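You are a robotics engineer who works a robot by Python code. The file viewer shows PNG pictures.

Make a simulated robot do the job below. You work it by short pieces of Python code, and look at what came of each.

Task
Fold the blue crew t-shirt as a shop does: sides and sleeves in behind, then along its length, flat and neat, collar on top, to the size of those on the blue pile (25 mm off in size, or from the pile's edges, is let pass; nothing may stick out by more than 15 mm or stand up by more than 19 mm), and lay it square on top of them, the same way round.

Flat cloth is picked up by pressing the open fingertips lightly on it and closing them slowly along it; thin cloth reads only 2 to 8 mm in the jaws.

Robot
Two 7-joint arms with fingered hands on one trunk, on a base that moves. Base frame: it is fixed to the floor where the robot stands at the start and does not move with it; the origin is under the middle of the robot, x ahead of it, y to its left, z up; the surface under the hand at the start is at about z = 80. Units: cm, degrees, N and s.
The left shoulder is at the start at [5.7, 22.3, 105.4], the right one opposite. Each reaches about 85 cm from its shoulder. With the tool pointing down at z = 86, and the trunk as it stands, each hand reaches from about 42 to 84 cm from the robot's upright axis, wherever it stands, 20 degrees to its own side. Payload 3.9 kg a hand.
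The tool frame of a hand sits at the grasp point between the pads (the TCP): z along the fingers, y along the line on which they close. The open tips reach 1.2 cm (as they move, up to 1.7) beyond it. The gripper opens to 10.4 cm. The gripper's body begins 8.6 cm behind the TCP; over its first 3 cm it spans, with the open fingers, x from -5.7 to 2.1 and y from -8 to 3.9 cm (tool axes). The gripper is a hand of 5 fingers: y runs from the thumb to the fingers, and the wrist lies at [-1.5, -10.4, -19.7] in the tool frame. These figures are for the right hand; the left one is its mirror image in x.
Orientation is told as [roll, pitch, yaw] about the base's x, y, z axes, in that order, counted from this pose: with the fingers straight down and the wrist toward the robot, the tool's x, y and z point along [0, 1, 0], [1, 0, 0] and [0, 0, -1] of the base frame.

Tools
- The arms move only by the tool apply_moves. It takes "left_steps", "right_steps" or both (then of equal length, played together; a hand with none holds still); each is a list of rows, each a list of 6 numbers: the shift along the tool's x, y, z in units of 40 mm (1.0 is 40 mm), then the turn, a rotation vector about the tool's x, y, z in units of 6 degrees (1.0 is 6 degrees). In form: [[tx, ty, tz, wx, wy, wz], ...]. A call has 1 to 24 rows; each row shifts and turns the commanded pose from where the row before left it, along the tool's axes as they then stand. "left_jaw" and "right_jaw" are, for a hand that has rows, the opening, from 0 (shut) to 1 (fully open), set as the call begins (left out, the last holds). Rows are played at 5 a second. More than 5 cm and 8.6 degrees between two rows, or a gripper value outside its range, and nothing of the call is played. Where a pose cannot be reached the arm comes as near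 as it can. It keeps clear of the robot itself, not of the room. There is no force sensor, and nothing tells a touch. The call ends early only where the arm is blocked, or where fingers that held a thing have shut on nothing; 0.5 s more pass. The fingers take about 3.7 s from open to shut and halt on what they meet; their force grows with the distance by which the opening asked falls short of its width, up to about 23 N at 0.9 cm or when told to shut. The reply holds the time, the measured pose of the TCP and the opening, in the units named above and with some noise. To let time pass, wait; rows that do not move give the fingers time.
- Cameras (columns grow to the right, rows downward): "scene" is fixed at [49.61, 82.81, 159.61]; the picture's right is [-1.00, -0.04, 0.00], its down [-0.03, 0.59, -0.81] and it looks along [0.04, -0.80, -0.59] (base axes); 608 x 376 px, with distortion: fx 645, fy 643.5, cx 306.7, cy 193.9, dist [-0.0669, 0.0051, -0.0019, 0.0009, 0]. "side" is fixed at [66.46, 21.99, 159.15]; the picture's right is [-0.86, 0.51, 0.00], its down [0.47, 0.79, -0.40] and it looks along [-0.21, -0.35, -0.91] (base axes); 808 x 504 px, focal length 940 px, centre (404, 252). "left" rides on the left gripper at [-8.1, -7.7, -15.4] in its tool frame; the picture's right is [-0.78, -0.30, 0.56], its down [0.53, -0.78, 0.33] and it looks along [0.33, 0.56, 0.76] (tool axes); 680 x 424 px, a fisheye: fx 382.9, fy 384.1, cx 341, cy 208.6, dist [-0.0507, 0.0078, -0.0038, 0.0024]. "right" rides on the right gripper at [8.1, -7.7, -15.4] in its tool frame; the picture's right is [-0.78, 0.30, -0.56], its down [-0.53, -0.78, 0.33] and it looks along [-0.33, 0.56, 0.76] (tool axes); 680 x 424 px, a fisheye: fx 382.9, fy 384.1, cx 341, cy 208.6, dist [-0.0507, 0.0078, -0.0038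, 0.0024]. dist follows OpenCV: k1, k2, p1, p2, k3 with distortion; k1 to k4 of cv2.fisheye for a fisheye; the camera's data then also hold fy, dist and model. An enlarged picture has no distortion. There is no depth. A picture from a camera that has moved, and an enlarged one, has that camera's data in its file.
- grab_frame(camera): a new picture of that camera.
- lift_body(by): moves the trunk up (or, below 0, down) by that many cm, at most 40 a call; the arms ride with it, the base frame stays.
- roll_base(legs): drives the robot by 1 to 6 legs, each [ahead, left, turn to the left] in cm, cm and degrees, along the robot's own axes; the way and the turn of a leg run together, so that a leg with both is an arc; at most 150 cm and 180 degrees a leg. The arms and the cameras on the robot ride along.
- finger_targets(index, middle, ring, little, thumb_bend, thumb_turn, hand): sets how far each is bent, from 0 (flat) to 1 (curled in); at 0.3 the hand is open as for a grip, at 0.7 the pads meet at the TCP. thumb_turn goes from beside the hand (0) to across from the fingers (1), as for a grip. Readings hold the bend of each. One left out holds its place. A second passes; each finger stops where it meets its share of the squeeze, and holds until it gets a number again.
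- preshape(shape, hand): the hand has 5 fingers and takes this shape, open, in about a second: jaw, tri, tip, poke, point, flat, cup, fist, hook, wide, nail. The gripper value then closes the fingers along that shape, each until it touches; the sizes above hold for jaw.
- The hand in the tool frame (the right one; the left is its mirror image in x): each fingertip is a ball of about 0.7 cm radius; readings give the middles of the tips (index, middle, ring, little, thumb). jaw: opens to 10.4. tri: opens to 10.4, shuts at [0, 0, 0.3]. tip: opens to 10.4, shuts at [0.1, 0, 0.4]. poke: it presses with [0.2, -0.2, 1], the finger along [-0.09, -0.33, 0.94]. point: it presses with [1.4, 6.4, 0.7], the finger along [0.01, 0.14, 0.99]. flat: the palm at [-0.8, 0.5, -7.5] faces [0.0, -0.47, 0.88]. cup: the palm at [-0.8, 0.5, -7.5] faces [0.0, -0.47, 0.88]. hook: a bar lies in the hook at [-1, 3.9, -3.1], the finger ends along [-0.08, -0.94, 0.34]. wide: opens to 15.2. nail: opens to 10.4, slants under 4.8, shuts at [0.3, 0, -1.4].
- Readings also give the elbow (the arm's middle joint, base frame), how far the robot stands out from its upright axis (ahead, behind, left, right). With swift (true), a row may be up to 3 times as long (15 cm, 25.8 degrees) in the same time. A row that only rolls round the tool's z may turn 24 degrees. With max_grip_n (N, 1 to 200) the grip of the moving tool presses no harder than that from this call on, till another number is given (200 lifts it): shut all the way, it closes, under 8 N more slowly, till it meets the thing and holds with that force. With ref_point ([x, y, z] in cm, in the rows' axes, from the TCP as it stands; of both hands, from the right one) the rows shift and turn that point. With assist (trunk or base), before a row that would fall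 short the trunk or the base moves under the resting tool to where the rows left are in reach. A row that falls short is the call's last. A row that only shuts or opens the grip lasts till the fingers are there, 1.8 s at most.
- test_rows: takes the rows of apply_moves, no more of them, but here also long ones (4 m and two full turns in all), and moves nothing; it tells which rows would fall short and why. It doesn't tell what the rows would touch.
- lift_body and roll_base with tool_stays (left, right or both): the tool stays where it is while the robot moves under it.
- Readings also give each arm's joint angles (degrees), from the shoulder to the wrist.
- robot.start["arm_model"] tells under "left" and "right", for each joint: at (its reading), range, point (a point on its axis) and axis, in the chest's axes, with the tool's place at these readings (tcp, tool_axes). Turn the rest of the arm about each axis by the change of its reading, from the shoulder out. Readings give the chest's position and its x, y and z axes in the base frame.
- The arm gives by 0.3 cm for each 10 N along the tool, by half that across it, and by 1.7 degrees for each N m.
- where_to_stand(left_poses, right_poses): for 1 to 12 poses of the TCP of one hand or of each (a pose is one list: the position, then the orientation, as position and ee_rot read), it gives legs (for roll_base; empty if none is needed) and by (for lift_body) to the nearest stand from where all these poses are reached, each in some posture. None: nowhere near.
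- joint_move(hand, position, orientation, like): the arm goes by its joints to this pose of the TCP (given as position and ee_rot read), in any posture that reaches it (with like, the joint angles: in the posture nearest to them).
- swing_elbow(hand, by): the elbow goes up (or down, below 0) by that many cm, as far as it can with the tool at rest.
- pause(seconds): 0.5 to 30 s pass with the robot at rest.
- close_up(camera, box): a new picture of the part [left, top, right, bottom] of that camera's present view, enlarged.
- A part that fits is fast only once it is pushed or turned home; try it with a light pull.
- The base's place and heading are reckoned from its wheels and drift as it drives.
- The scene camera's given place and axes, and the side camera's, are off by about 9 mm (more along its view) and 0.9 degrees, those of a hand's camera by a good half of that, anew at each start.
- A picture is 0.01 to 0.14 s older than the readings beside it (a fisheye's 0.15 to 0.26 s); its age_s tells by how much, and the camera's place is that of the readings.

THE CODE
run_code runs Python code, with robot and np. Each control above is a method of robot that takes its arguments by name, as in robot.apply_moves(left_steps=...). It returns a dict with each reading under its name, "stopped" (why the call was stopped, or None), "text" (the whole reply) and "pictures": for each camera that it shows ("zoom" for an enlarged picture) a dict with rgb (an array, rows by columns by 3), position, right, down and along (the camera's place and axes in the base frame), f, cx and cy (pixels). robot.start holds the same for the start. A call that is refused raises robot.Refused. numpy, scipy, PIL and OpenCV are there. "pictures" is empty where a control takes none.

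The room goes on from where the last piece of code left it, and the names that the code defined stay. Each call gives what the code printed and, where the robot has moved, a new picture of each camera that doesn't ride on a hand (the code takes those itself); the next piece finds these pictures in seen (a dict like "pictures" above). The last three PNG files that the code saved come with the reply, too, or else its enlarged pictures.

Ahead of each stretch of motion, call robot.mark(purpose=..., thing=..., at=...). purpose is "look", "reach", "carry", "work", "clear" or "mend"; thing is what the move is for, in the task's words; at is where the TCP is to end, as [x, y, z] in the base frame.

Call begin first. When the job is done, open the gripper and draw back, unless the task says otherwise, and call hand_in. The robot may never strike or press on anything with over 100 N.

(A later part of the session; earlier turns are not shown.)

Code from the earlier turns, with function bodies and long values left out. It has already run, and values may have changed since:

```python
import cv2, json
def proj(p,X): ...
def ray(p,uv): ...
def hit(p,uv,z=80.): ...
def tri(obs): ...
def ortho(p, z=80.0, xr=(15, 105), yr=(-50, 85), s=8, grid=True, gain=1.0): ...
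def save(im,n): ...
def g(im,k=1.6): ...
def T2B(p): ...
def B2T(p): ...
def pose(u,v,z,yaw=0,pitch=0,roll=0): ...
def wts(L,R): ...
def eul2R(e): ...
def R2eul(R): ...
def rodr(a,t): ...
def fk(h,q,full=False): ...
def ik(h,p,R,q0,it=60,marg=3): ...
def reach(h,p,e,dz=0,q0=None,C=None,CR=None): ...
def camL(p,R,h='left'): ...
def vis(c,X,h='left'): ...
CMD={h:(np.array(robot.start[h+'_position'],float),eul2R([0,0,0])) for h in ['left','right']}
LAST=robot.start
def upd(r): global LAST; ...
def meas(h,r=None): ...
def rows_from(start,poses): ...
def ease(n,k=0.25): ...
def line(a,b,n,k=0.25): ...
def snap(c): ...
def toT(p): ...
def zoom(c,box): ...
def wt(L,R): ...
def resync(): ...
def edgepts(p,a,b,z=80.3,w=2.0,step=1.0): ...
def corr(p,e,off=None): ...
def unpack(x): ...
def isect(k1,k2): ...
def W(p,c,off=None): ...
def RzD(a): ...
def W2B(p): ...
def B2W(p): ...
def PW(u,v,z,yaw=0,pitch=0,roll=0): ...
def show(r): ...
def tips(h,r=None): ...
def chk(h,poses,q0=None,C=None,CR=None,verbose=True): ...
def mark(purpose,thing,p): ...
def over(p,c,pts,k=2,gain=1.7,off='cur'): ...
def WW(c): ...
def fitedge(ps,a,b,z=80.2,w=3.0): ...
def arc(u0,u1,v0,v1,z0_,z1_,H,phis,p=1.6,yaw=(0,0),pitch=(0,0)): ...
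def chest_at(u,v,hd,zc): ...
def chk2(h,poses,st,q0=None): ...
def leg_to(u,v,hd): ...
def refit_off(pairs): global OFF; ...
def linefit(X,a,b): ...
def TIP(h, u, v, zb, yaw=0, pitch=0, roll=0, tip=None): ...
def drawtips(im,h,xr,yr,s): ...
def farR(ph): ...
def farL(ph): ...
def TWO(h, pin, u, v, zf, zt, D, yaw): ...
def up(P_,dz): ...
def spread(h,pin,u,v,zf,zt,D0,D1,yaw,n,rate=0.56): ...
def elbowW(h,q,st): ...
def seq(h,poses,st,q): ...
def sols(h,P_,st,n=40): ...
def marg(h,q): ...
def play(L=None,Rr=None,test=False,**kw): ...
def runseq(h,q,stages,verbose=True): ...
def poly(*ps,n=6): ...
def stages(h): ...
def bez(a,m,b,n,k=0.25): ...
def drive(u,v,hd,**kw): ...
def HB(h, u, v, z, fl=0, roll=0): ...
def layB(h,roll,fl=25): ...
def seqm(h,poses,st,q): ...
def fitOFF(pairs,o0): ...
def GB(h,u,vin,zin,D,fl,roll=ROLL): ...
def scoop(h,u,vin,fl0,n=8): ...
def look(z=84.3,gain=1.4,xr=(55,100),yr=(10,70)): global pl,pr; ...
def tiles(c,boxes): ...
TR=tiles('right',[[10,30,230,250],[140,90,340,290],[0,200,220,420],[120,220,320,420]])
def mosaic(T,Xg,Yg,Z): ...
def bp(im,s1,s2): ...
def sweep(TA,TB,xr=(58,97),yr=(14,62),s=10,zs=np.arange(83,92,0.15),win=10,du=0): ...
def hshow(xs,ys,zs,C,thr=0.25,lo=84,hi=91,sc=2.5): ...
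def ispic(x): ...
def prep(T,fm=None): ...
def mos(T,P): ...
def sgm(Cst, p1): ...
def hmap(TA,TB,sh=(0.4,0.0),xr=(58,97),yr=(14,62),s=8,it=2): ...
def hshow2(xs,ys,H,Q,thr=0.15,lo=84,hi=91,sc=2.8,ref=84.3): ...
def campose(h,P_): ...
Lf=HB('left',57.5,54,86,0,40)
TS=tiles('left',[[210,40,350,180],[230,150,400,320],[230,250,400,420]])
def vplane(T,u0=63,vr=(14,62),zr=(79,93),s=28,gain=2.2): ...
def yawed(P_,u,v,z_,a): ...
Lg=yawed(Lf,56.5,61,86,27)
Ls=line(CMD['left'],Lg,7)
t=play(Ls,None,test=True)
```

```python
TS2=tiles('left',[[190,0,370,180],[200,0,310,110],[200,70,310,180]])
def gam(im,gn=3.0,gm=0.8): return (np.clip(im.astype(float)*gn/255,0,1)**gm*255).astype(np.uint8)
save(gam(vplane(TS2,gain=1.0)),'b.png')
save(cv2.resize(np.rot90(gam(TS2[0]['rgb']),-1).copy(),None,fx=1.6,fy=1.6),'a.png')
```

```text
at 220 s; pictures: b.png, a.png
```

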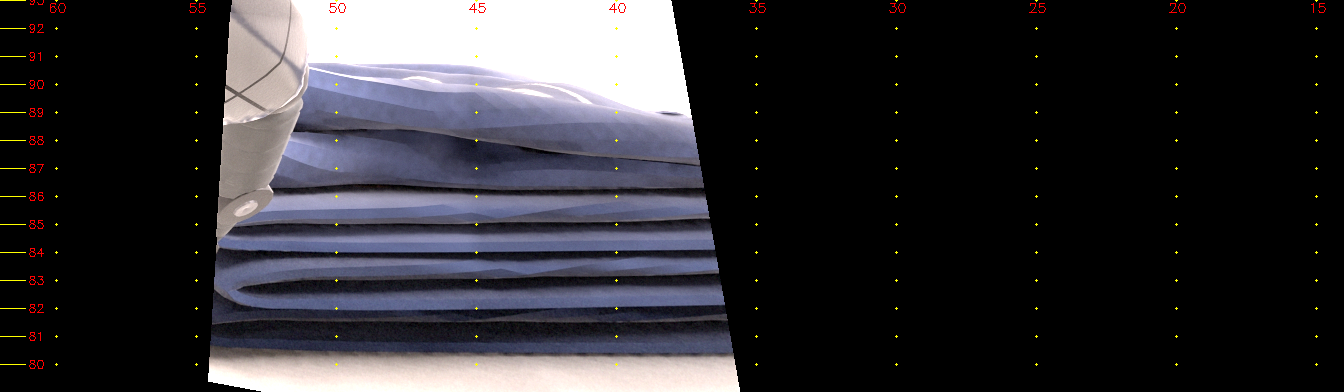

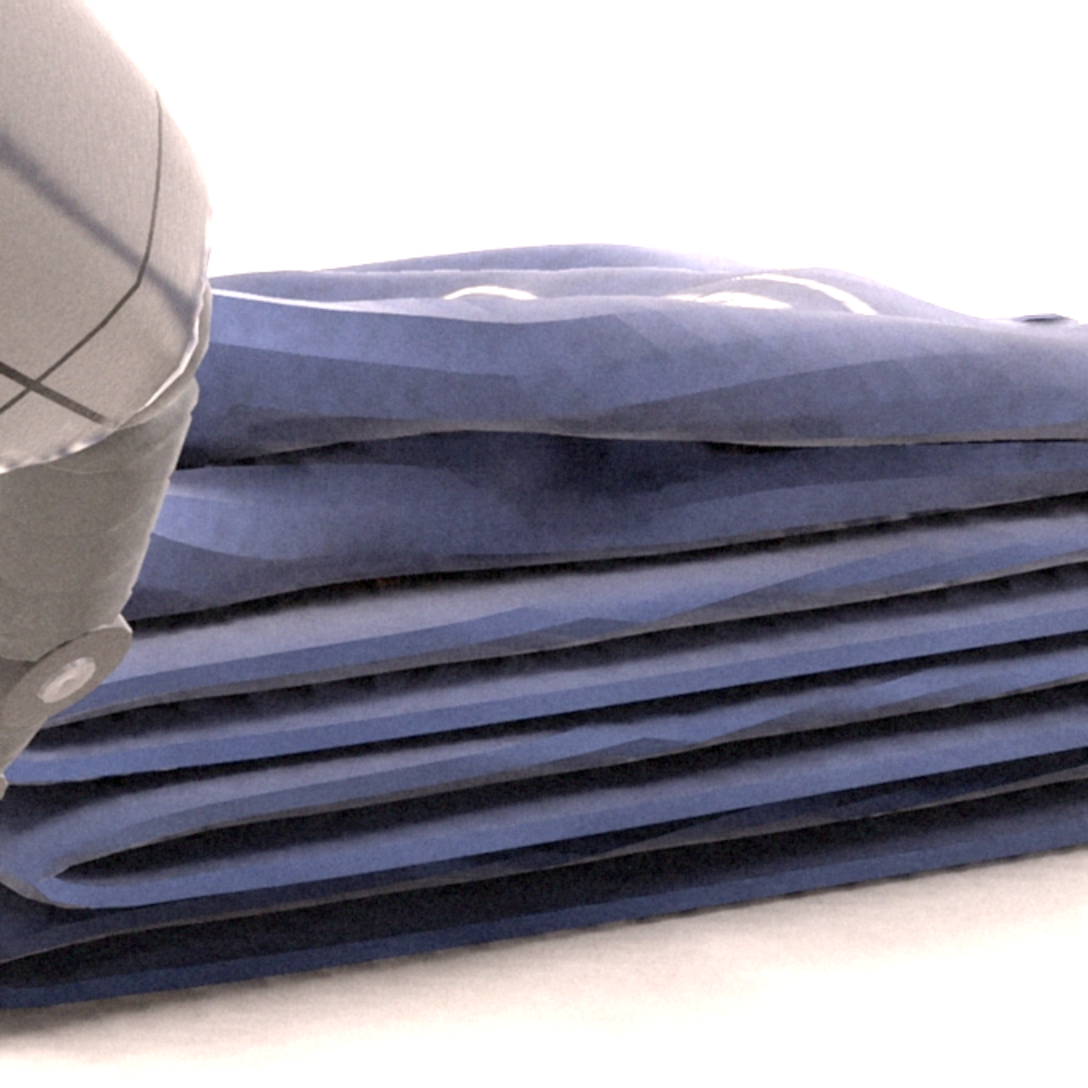

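```python
def PALM(h,u,v,z,yaw,tilt=0):
    R=PW(0,0,0,yaw,-28.1+tilt)[1]; pt=np.array([0.8 if h=='left' else -0.8,0.5,-7.5])
    return (W2B([u,v,z])-R@pt,R)
Pa=PALM('left',66,46,97,-45)
print(Pa[1]@np.array([0,-0.47,0.88]),B2W(Pa[0]),campose('left',Pa),B2W(Pa[0]+Pa[1]@np.array([1.5,-10.4,-19.7])))
for yaw in (-60,-45,-30,-10):
    Pa=PALM('left',64,48,102,yaw); Pb=PALM('left',66,46,86.8,yaw)
    Ls=bez(CMD['left'],W2B([56.5,58,97]),Pa,12)+line(Pa,Pb,8)
    print(yaw,B2W(Pa[0]),chk('left',Ls,verbose=False), play(Ls,None,test=True)['text'][:100])
print(LAST['left_elbow'],B2W(np.array(LAST['left_elbow'])))
print(robot.start['arm_model']['left'])
```

```text
[-0.  0. -1.] [67.62 43.25 90.15] (array([ 51.96,  47.45, 100.11]), array([ 0.84, -0.37, -0.41])) [ 55.63  57.36 102.63]
every row is in reach
left fingertips at the last pose, as now bent (base frame): [[49.1, 61.7, 81.4], [50.1, 63.0, 81.4], [51.0, 64.4, 81.8], [51.7, 65.8, 82.9], [44.1, 66.5, 77.8]]
-60 [64.85 44.92 95.15] (np.float64(0.0), array([ 49.42,  18.73, -70.83,  71.44, 112.06, -36.82, -71.37])) every row is in reach
left fingertips at the last pose, as now bent (base frame): [[49.1, 61.7, 81.4
every row is in reach
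left fingertips at the last pose, as now bent (base frame): [[50.3, 63.0, 81.4], [51.0, 64.6, 81.4], [51.5, 66.1, 81.8], [51.8, 67.7, 82.9], [44.3, 66.3, 77.8]]
-45 [65.62 45.25 95.15] (np.float64(0.0), array([ 50.1 ,  22.58, -77.84,  81.19,  88.45, -17.96, -38.78])) every row is in reach
left fingertips at the last pose, as now bent (base frame): [[50.3, 63.0, 81.4
every row is in reach
left fingertips at the last pose, as now bent (base frame): [[51.2, 64.6, 81.4], [51.3, 66.2, 81.4], [51.5, 67.8, 81.8], [51.3, 69.5, 82.9], [44.4, 66.2, 77.8]]
-30 [66.28 45.76 95.15] (np.float64(0.0), array([ 40.3 ,  20.92, -68.24,  88.08,  32.29, -22.46,  12.15])) every row is in reach
left fingertips at the last pose, as now bent (base frame): [[51.2, 64.6, 81.4
every row is in reach
left fingertips at the last pose, as now bent (base frame): [[51.6, 66.9, 81.4], [51.2, 68.5, 81.4], [50.8, 70.1, 81.8], [50.1, 71.6, 82.9], [44.7, 66.1, 77.8]]
-10 [66.91 46.68 95.15] (np.float64(0.0), array([ 29.46,  14.04, -59.19,  92.42,  -5.12, -37.89,  40.3 ])) every row is in reach
left fingertips at the last pose, as now bent (base frame): [[51.6, 66.9, 81.4
[-14.1, 83.8, 106.6] [ 17.27  82.92 106.6 ]
{'at': [121.58, 51.26, -76.31, 122.68, 83.49, -96.72, 69.97], 'range': [[-66.0, 170.0], [-23.0, 147.0], [-147.0, 147.0], [2.0, 144.0], [-164.0, 164.0], [-115.0, 115.0], [-172.0, 172.0]], 'point': [[3.8, 15.33, 0.04], [3.8, 22.28, 0.04], [9.03, 29.95, 3.28], [22.28, 46.62, 12.01], [25.2, 38.25, 16.38], [28.3, 19.06, 23.1], [32.27, 19.06, 19.3]], 'axis': [[0.0, -1.0, -0.0002], [-0.5252, -0.0002, 0.851], [-0.5325, -0.7799, -0.3288], [0.6674, -0.148, -0.7298], [-0.1506, 0.933, -0.3269], [-0.6489, -0.3428, -0.6793], [-0.7231, -0.0001, 0.6908]], 'slides': [False, False, False, False, False, False, False],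 'tcp': [41.8, 17.56, 5.33], 'tool_axes': [[-0.0002, 1.0, -0.0001], [0.9868, 0.0003, 0.1618], [0.1618, 0.0, -0.9868]]}
at 220 s; pictures: scene, side
```

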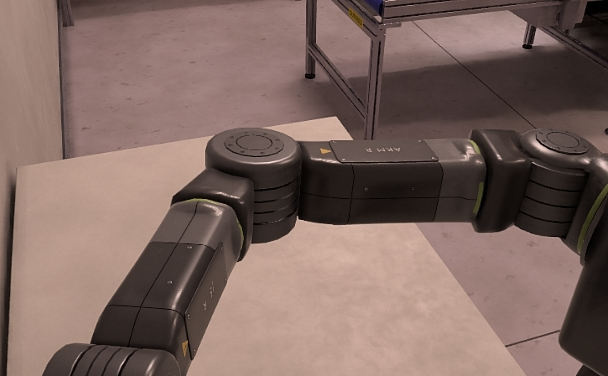

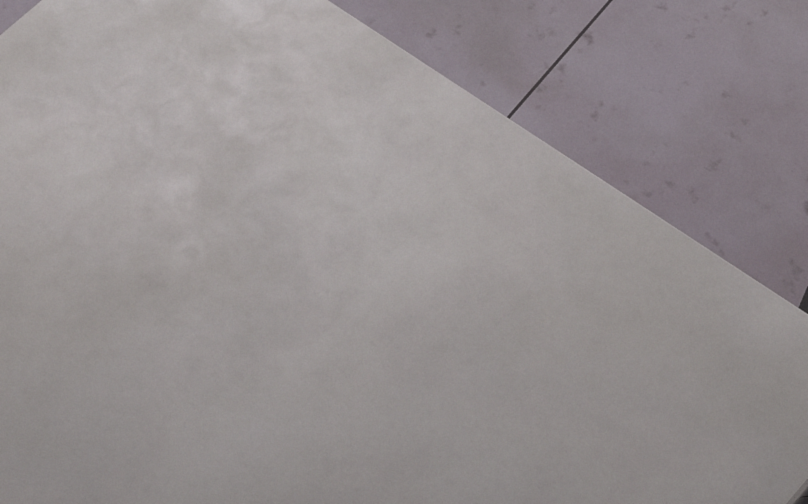

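```python
Pa=PALM('left',64.5,47.5,102,-45)
mark('reach','blue crew t-shirt',Pa[0])
r=play(bez(CMD['left'],W2B([56.5,58,97]),Pa,10),None)
r=robot.preshape(shape='flat',hand='left'); LAST=r
print(r['text'][:700])
print(tips('left',r))
pl=WW('left'); pr=WW('right')
save(np.vstack([cv2.resize(g(pl['rgb'],1.3),None,fx=1.6,fy=1.6),cv2.resize(g(pr['rgb'],1.3),None,fx=1.6,fy=1.6)]),'a.png')
```

```text
t 223.7 stopped None
left W [66.15 44.73 95.17] rot [  0.1 -28.  -45. ] open 6.2 err [ 0.03 -0.02  0.02] q [61.1, 31.0, -71.5, 102.1, 71.6, -31.9, -7.4]
right W [ 82.03  41.94 105.94] rot [-12.9   4.7  88.9] open 6.23 err [ 0.04 -0.06 -0.06] q [97.1, 36.7, -86.1, 76.2, -83.5, 63.9, 149.8]
base W [20.75 31.93] 24.5 chest [ 18.9   31.01 119.37] 1.6
time_s: 224.6
left_position: [45.29, 65.85, 95.16]
left_ee_rot: [0.1, -28.0, -23.9]
left_opening: 9.61
left_shape: flat
left_bend: [0.02, 0.02, 0.02, 0.04, 0.34, 0.18]
left_fingertips: [[-1.25, 9.36, -2.17], [1.15, 10.37, -1.62], [3.16, 9.5, -2.03], [5.4, 7.25, -3.25], [-4.69, 5.31, -4.57]]
left_joint angles: [61.1, 31.0, -71.5, 102.0, 71.6, -31.8, -7.4]
left_elbow: [-0.2, 83.1, 105.2]
right_position: [61.09, 68.95, 105.94]
right_ee_rot: [-12.9, 4.7, 110.0]
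right_opening: 6.23
right_shape: jaw
right_bend: [0.46, 0.46, 0.46, 0.46, 0.46, 0.99]
right_fingertips: [[0.57, 3.85, 0.45], [-1.07, 3.78, 0.45], [-2.82, 3.8, -0.01], [-4.36, 3.99, -1.25], [0.05, -3.96, 0.26]]
right_joint angles: [97.1, 3
[[ 70.41  38.74 101.47]
 [ 72.92  39.62 101.46]
 [ 73.67  41.72 101.42]
 [ 73.44  45.11 101.44]
 [ 64.66  39.63 101.68]]
at 225 s; pictures: scene, side, a.png
```

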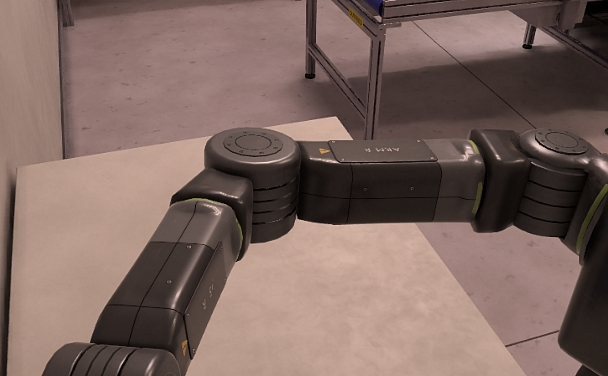

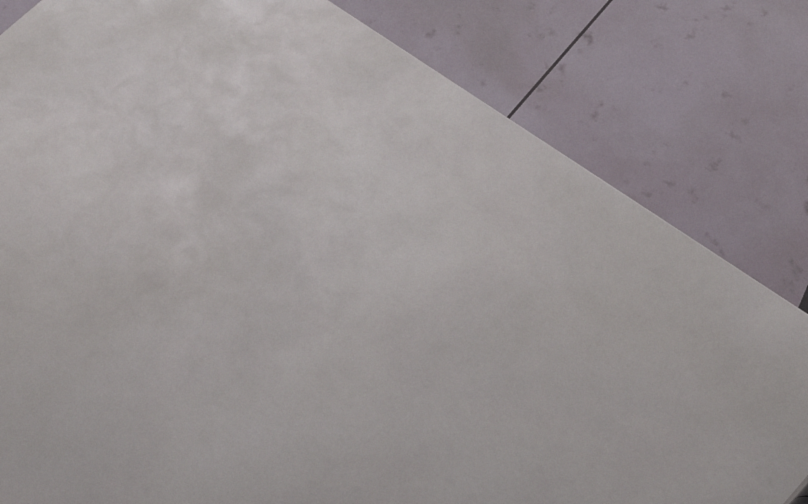

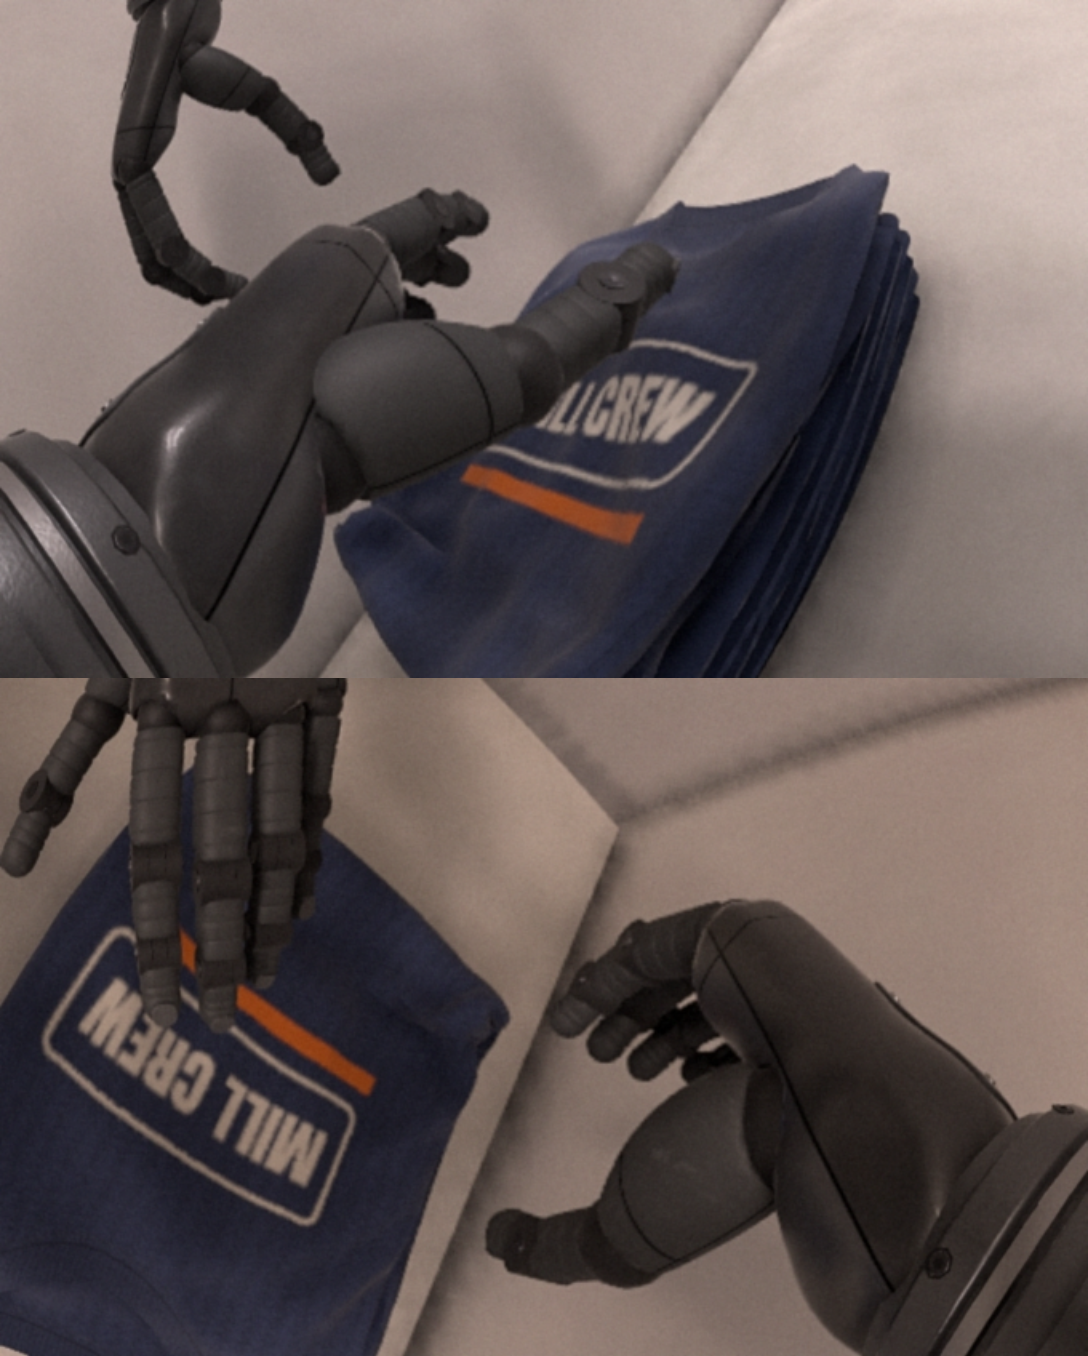

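```python
TL3=tiles('left',[[400,90,580,270],[300,180,520,400],[200,260,364,424],[320,110,480,270]])
resync()
Pb=PALM('left',65.5,47.5,88.6,-45,-3)
print(B2W(Pb[0]+Pb[1]@np.array([1.15,10.37,-1.62])))
mark('work','blue crew t-shirt',Pb[0])
r=play(line(CMD['left'],Pb,10,0.4),None)
print(tips('left'),LAST['left_bend'])
pl=WW('left'); pr=WW('right')
save(np.vstack([cv2.resize(g(pl['rgb'],1.5),None,fx=1.6,fy=1.6),cv2.resize(g(pr['rgb'],1.5),None,fx=1.6,fy=1.6)]),'a.png')
```

```text
[73.87 39.62 88.66]
t 227.0 stopped None
left W [67.37 44.45 81.9 ] rot [ -0.1 -31.  -45. ] open 9.61 err [ 0.   -0.05 -0.02] q [49.0, 25.6, -74.6, 84.6, 93.4, -18.5, -44.1]
right W [ 82.05  41.92 105.94] rot [-13.    4.7  88.9] open 6.23 err [ 0.01 -0.03  0.  ] q [97.2, 36.7, -86.1, 76.1, -83.5, 63.9, 149.8]
base W [20.75 31.93] 24.5 chest [ 18.9   30.98 119.32] 1.6
[[71.42 38.66 88.95]
 [73.91 39.49 88.93]
 [74.8  41.68 88.91]
 [74.56 45.04 88.49]
 [66.36 39.89 88.81]] [0.0, 0.0, 0.0, 0.02, 0.7, 0.0]
at 227 s; pictures: scene, side, a.png
```

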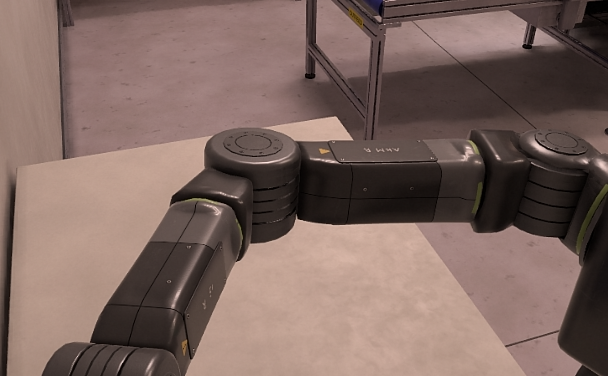

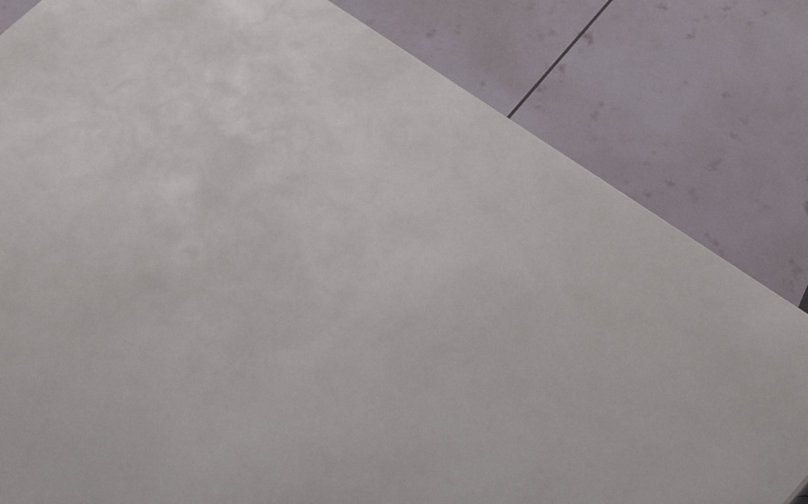

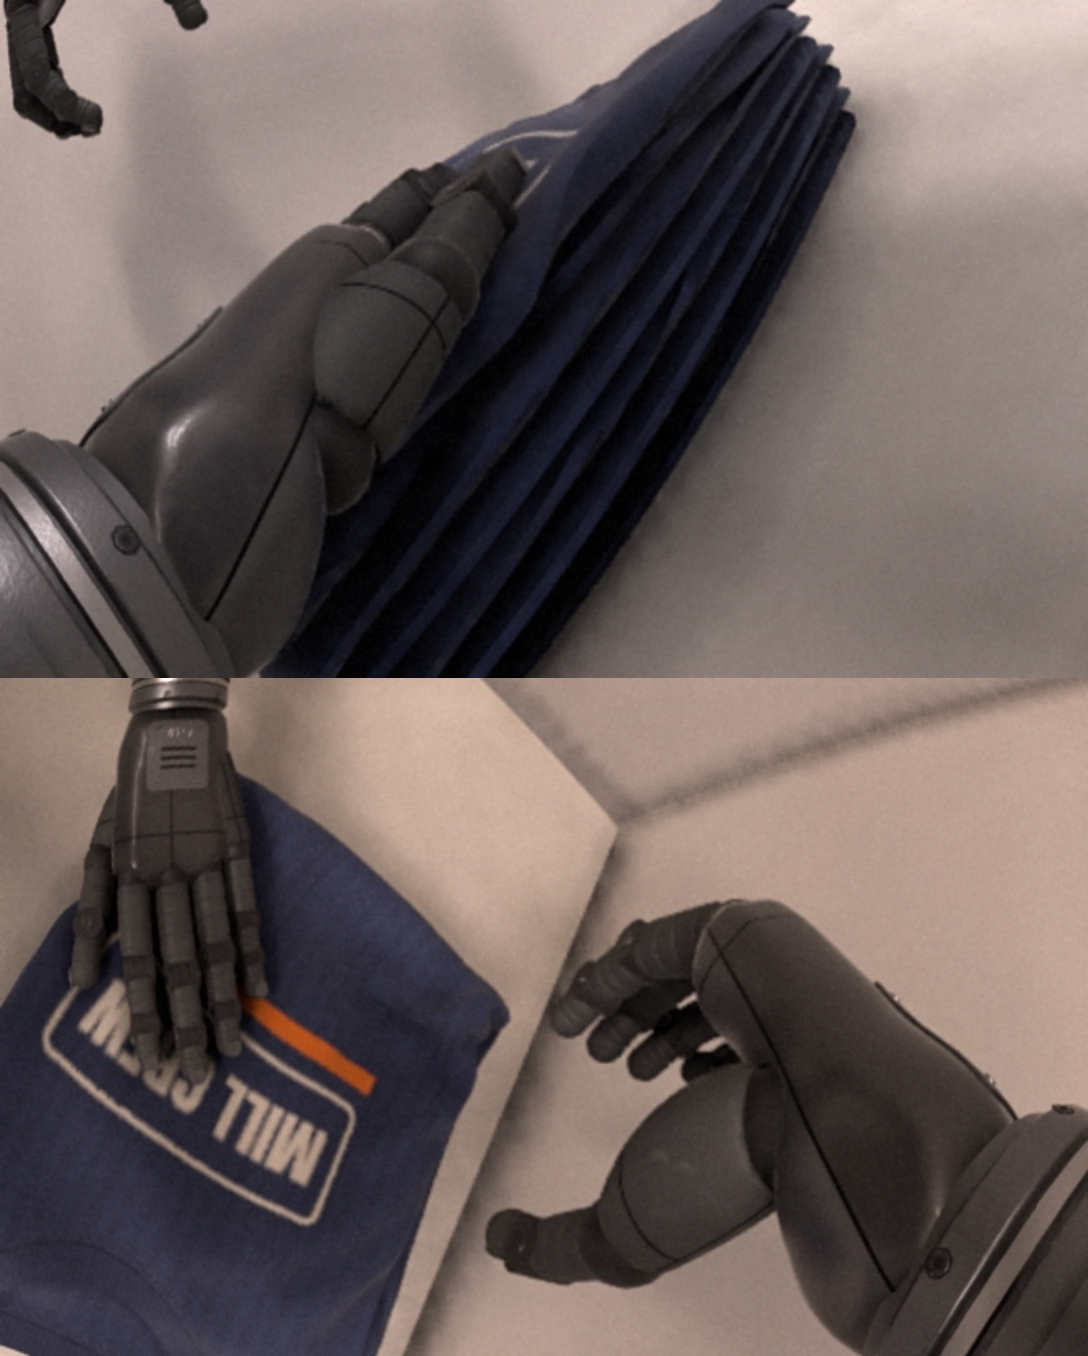

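```python
Pc=PALM('left',65.5,47.5,87.3,-45,-3)
mark('work','blue crew t-shirt',Pc[0])
try:
    r=play(line(CMD['left'],Pc,3),None)
except RuntimeError as e: print(e)
print(tips('left'),LAST['left_bend'])
pl=WW('left'); pr=WW('right')
save(np.vstack([cv2.resize(g(pl['rgb'],1.5),None,fx=1.6,fy=1.6),cv2.resize(g(pr['rgb'],1.5),None,fx=1.6,fy=1.6)]),'a.png')
```

```text
t 228.2 stopped None
left W [67.41 44.43 80.8 ] rot [ -0.1 -31.  -45. ] open 9.61 err [ 0.04 -0.07  0.18] q [47.2, 24.6, -73.3, 82.7, 95.6, -18.9, -48.4]
right W [ 82.02  41.91 105.95] rot [-13.    4.7  88.9] open 6.23 err [-0.01 -0.03  0.01] q [97.1, 36.6, -86.1, 76.0, -83.5, 63.9, 149.7]
base W [20.75 31.93] 24.5 chest [ 18.87  30.96 119.32] 1.6
[[71.45 38.64 87.85]
 [73.95 39.47 87.83]
 [74.84 41.66 87.81]
 [74.53 45.04 87.58]
 [66.24 39.79 87.79]] [0.0, 0.0, 0.0, 0.01, 0.32, 0.01]
at 228 s; pictures: scene, side, a.png
```

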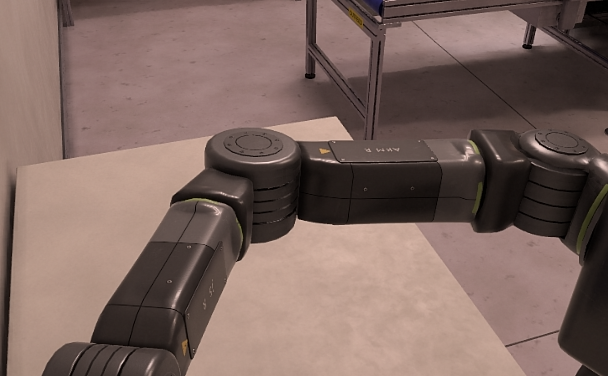

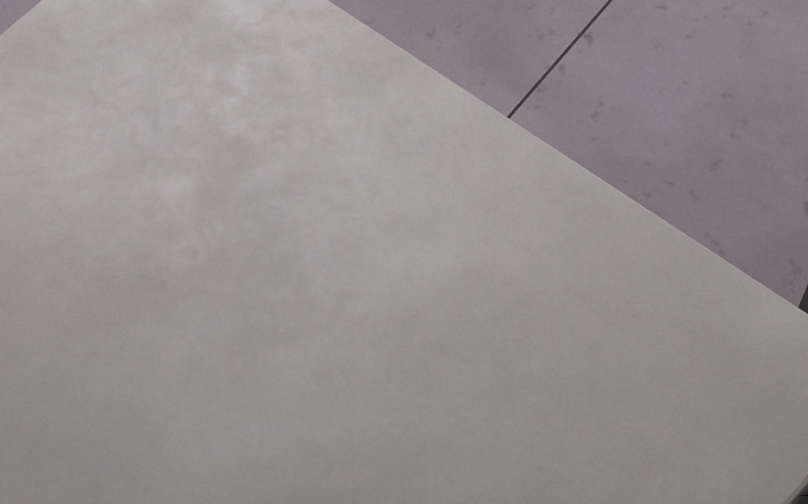

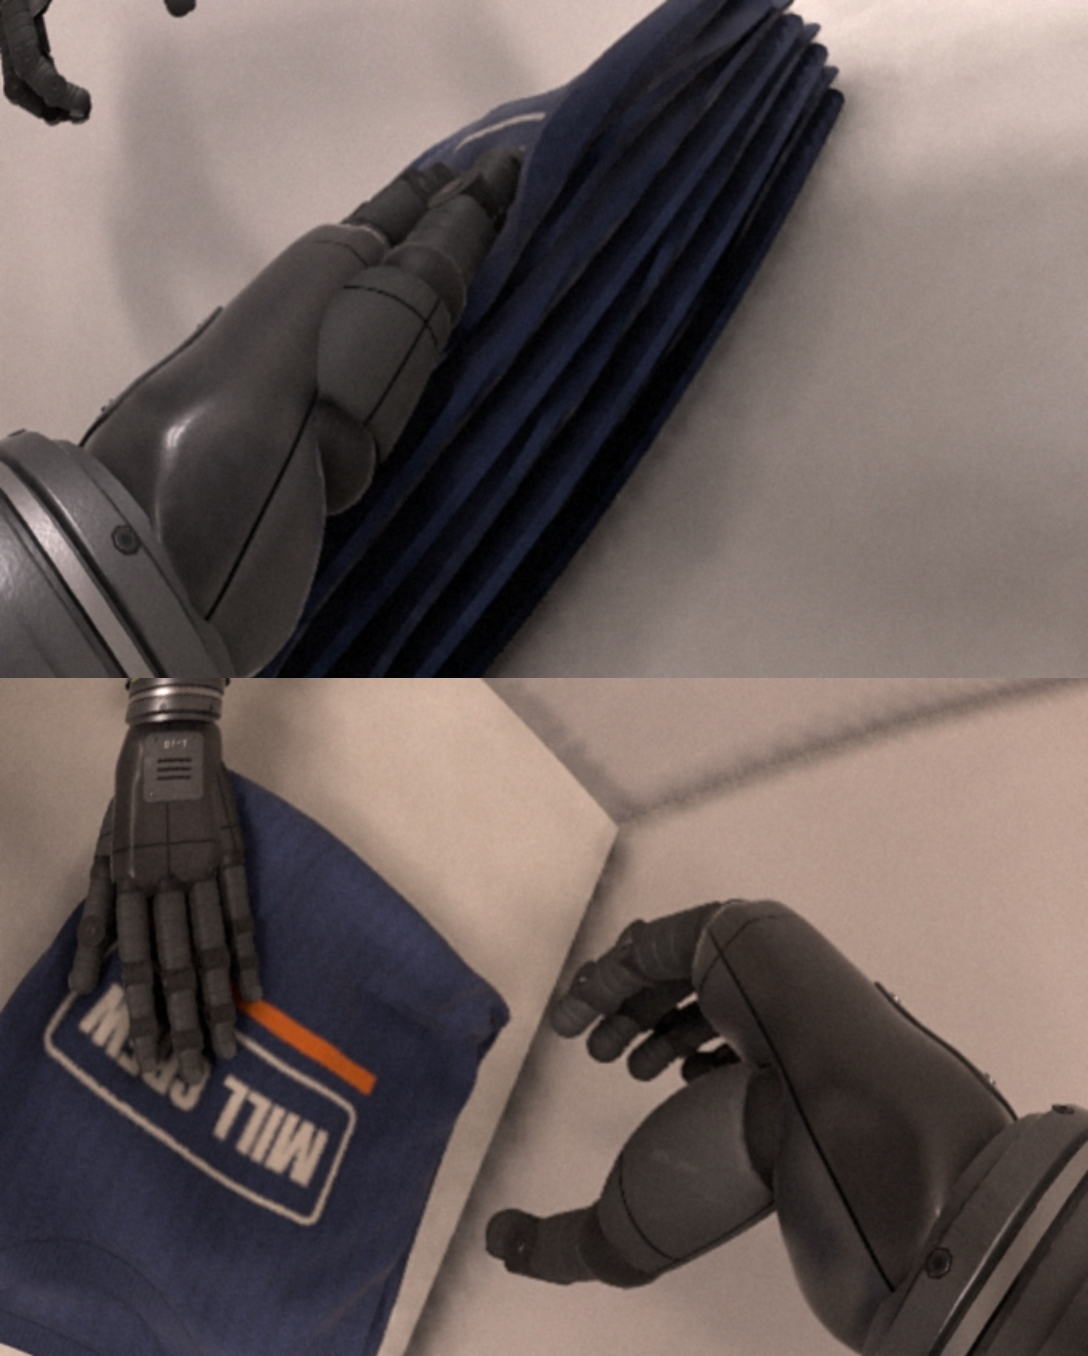

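```python
Pd=PALM('left',57,52,102,-45,0)
mark('clear','blue crew t-shirt',Pd[0])
r=play(bez(CMD['left'],Pc[0]+np.array([0,0,11]),Pd,9),None)
pl=WW('left'); pr=WW('right')
save(np.vstack([cv2.resize(g(pl['rgb'],1.5),None,fx=1.6,fy=1.6),cv2.resize(g(pr['rgb'],1.5),None,fx=1.6,fy=1.6)]),'a.png')
print(proj(pl,np.array([[63,55,87],[63,22,87],[91,55,87],[91,22,87]])))
```

```text
t 230.6 stopped None
left W [58.55 49.25 95.15] rot [ -0.2 -28.3 -44.9] open 9.61 err [-0.07 -0.    0.  ] q [58.5, 46.8, -72.5, 116.1, 75.0, -27.9, -8.7]
right W [ 82.01  41.98 105.95] rot [-13.    4.8  88.9] open 6.23 err [-0.03  0.04  0.01] q [96.9, 36.6, -86.1, 76.0, -83.5, 63.7, 149.7]
base W [20.75 31.93] 24.5 chest [ 18.82  31.03 119.48] 1.6
[[330.07 400.16]
 [507.4   98.1 ]
 [218.73 309.15]
 [354.16 135.19]]
at 231 s; pictures: scene, side, a.png
```

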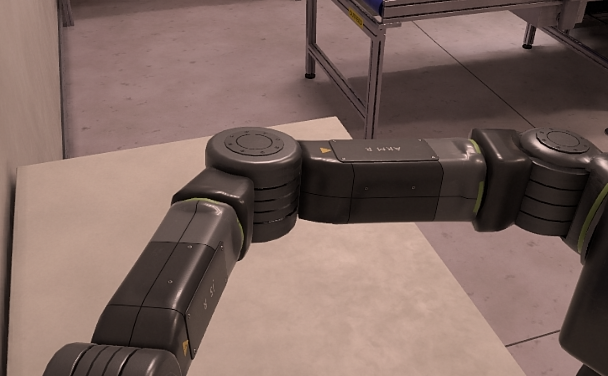

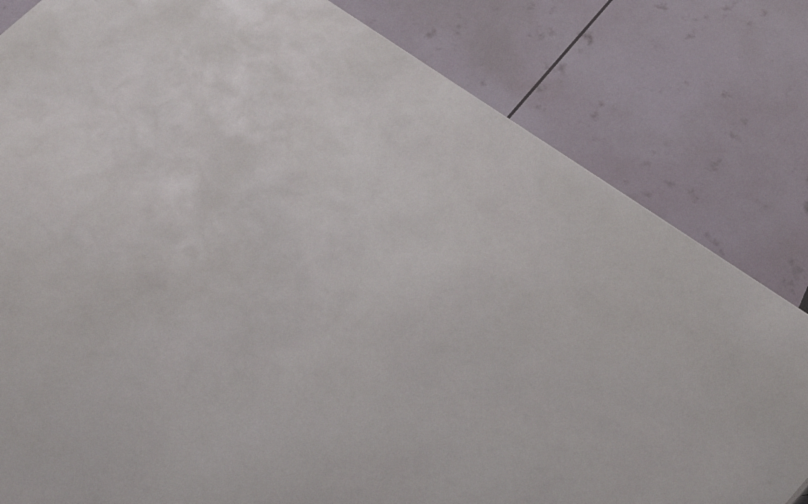

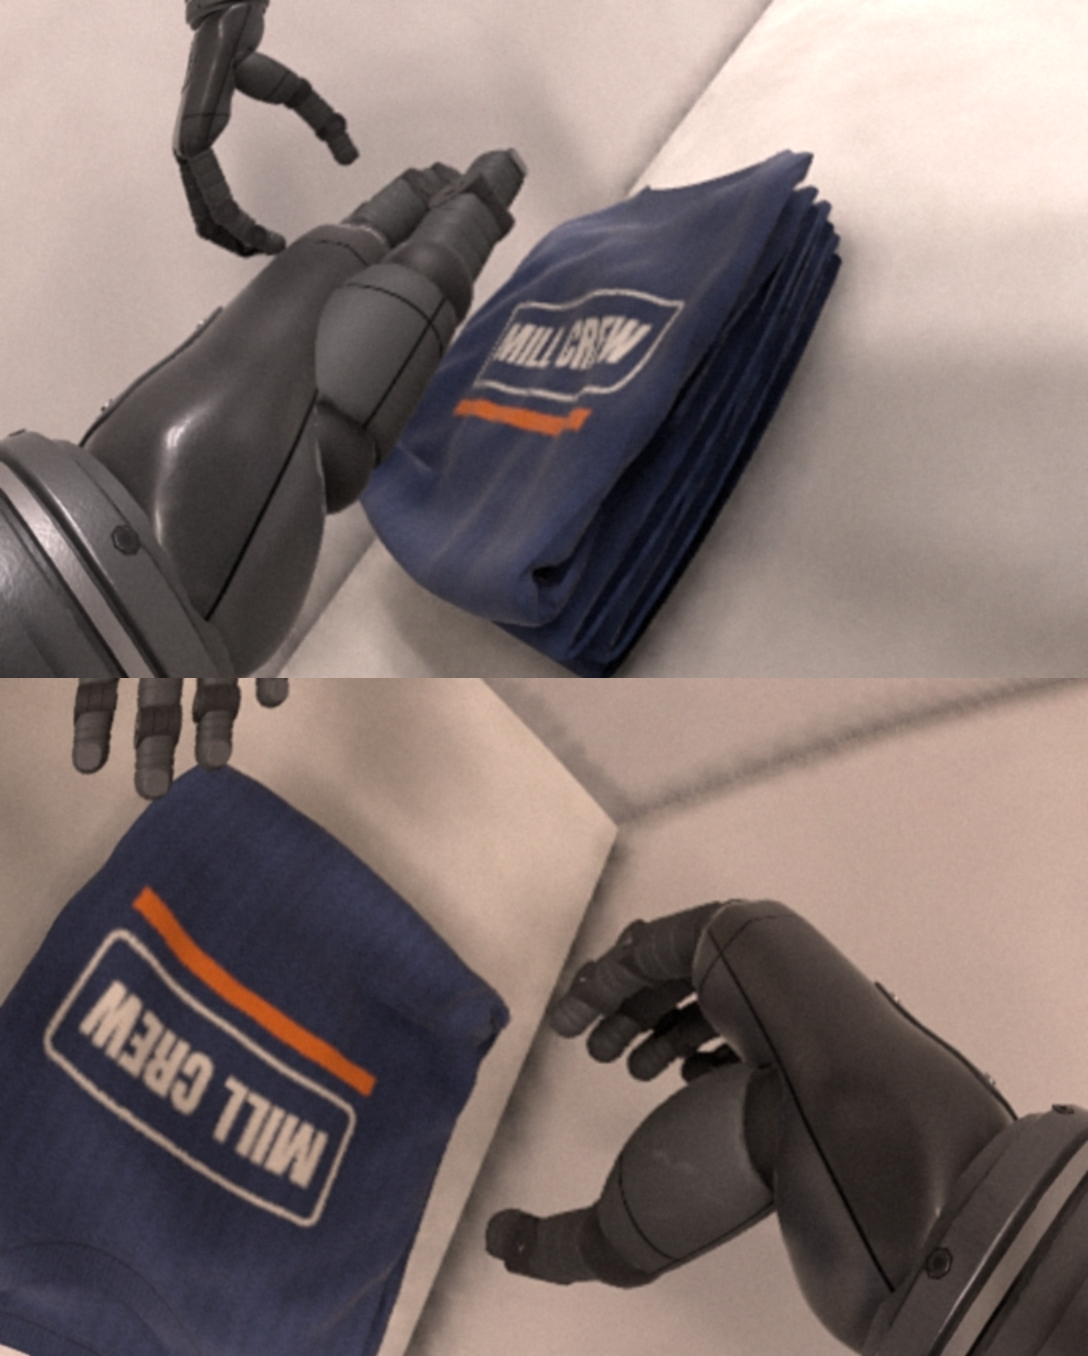

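```python
TL4=tiles('left',[[380,80,540,240],[290,120,450,280],[300,230,480,410],[215,230,385,400]])
TR4=tiles('right',[[10,30,230,250],[140,90,340,290],[0,200,220,420],[120,220,320,420]])
save(np.vstack([np.hstack([g(t['rgb'],2.2) for t in TL4[:2]]),np.hstack([g(t['rgb'],2.2) for t in TL4[2:]])]),'a.png')
xs,ys,H2,Q2=hmap(TL4,TR4,sh=(0,0),it=3)
save(hshow2(xs,ys,H2,Q2,ref=85.7),'b.png')
save(gam(vplane(TL4,u0=63.5,gain=1.0)),'c.png')
```

```text
at 231 s; pictures: a.png, b.png, c.png
```

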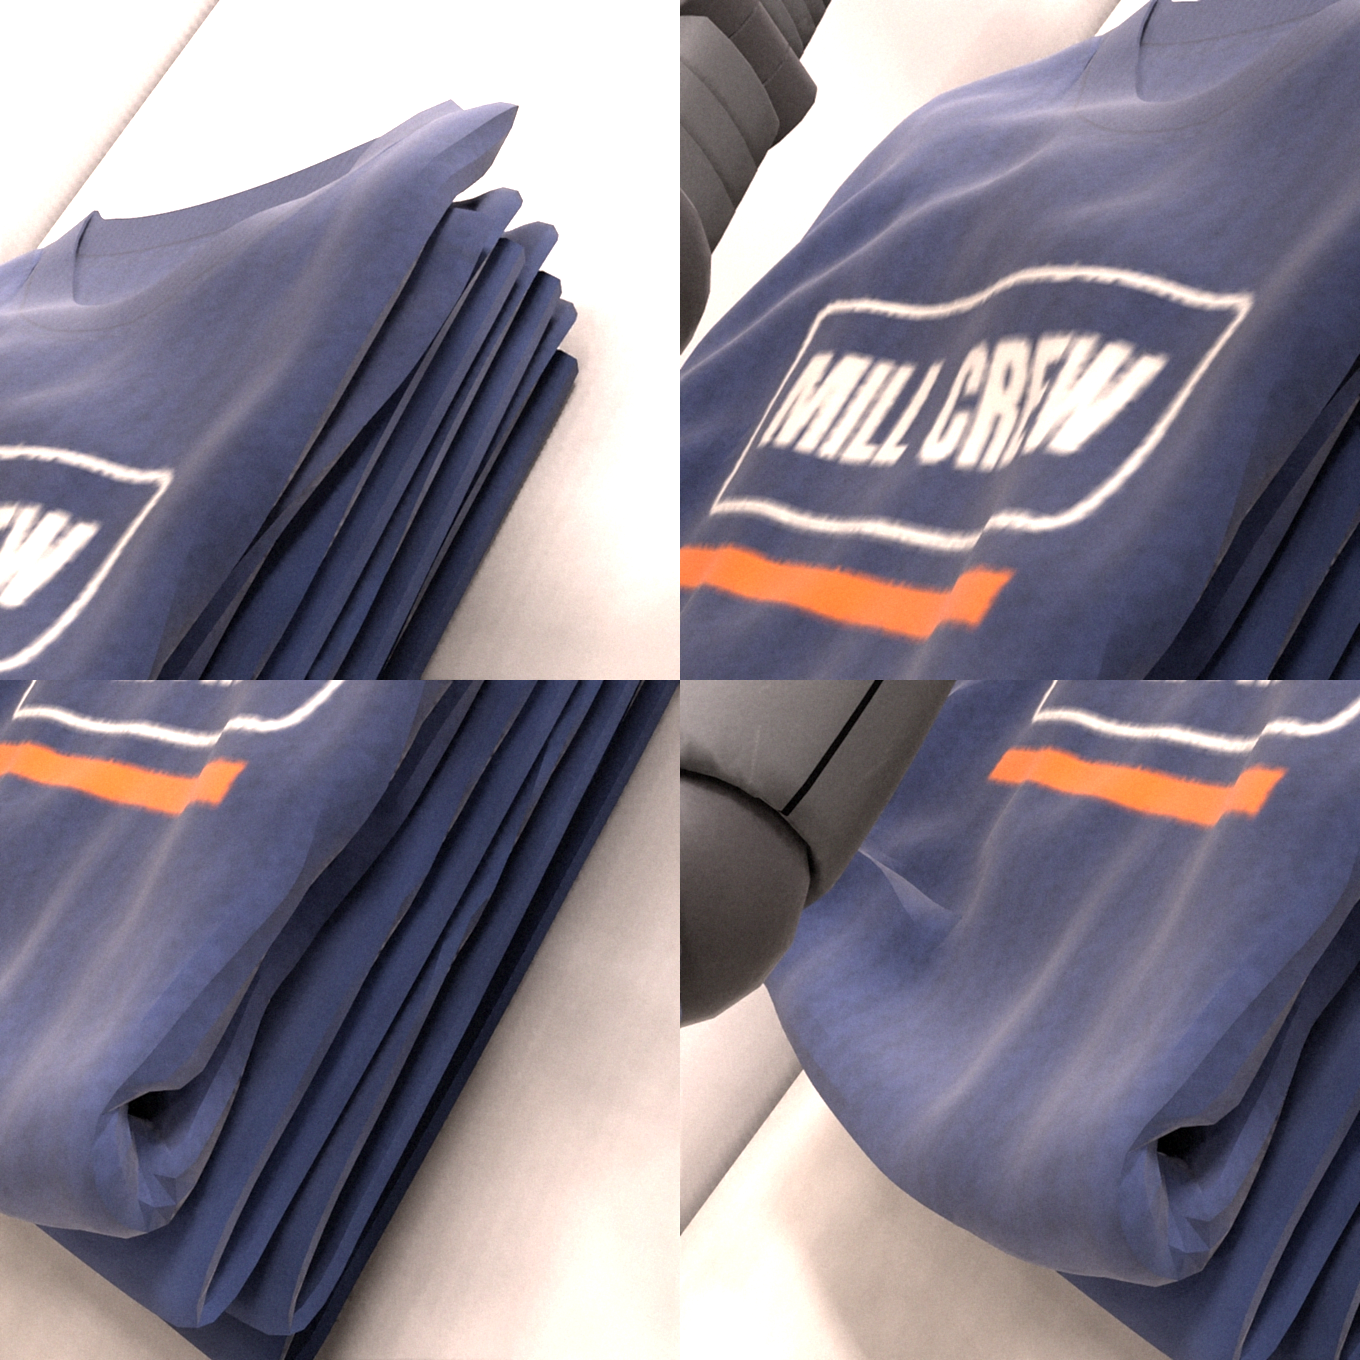

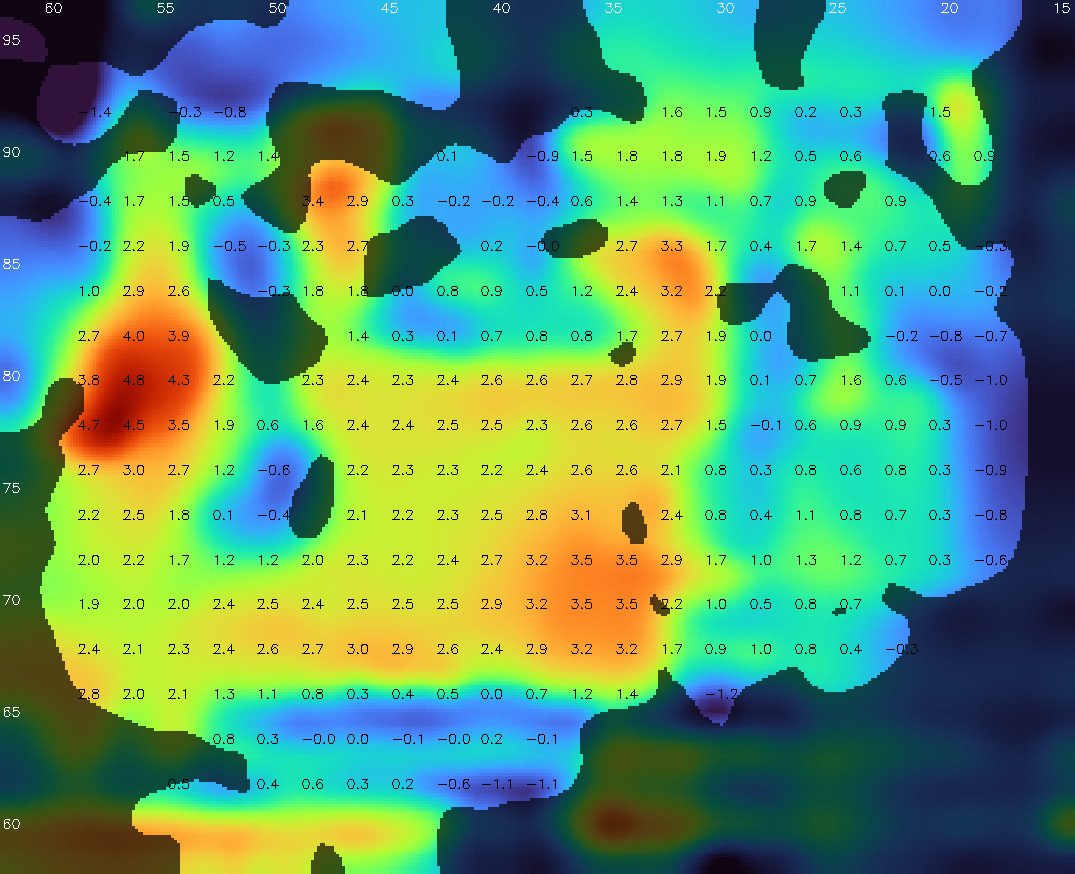

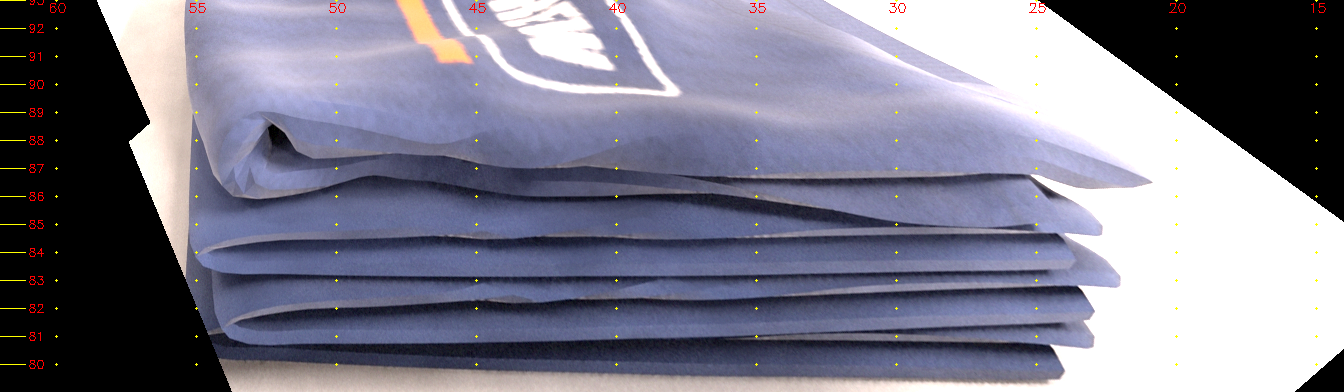

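```python
ZR=tiles('right',[[260,170,340,250]])[0]
save(np.hstack([gam(TL3[2]['rgb'],2.2),gam(ZR['rgb'],2.2)]),'a.png')
xs,ys,H3,Q3=hmap(TL3,TR,sh=(0,0),it=3)
save(hshow2(xs,ys,H3,Q3,ref=85.7),'b.png')
print(TL3[2]['position'],ZR['position'],TS[2]['position'])
```

```text
[ 50.28  48.82 105.08] [ 70.35  35.77 119.78] [41.29 61.93 92.45]
at 231 s; pictures: a.png, b.png
```

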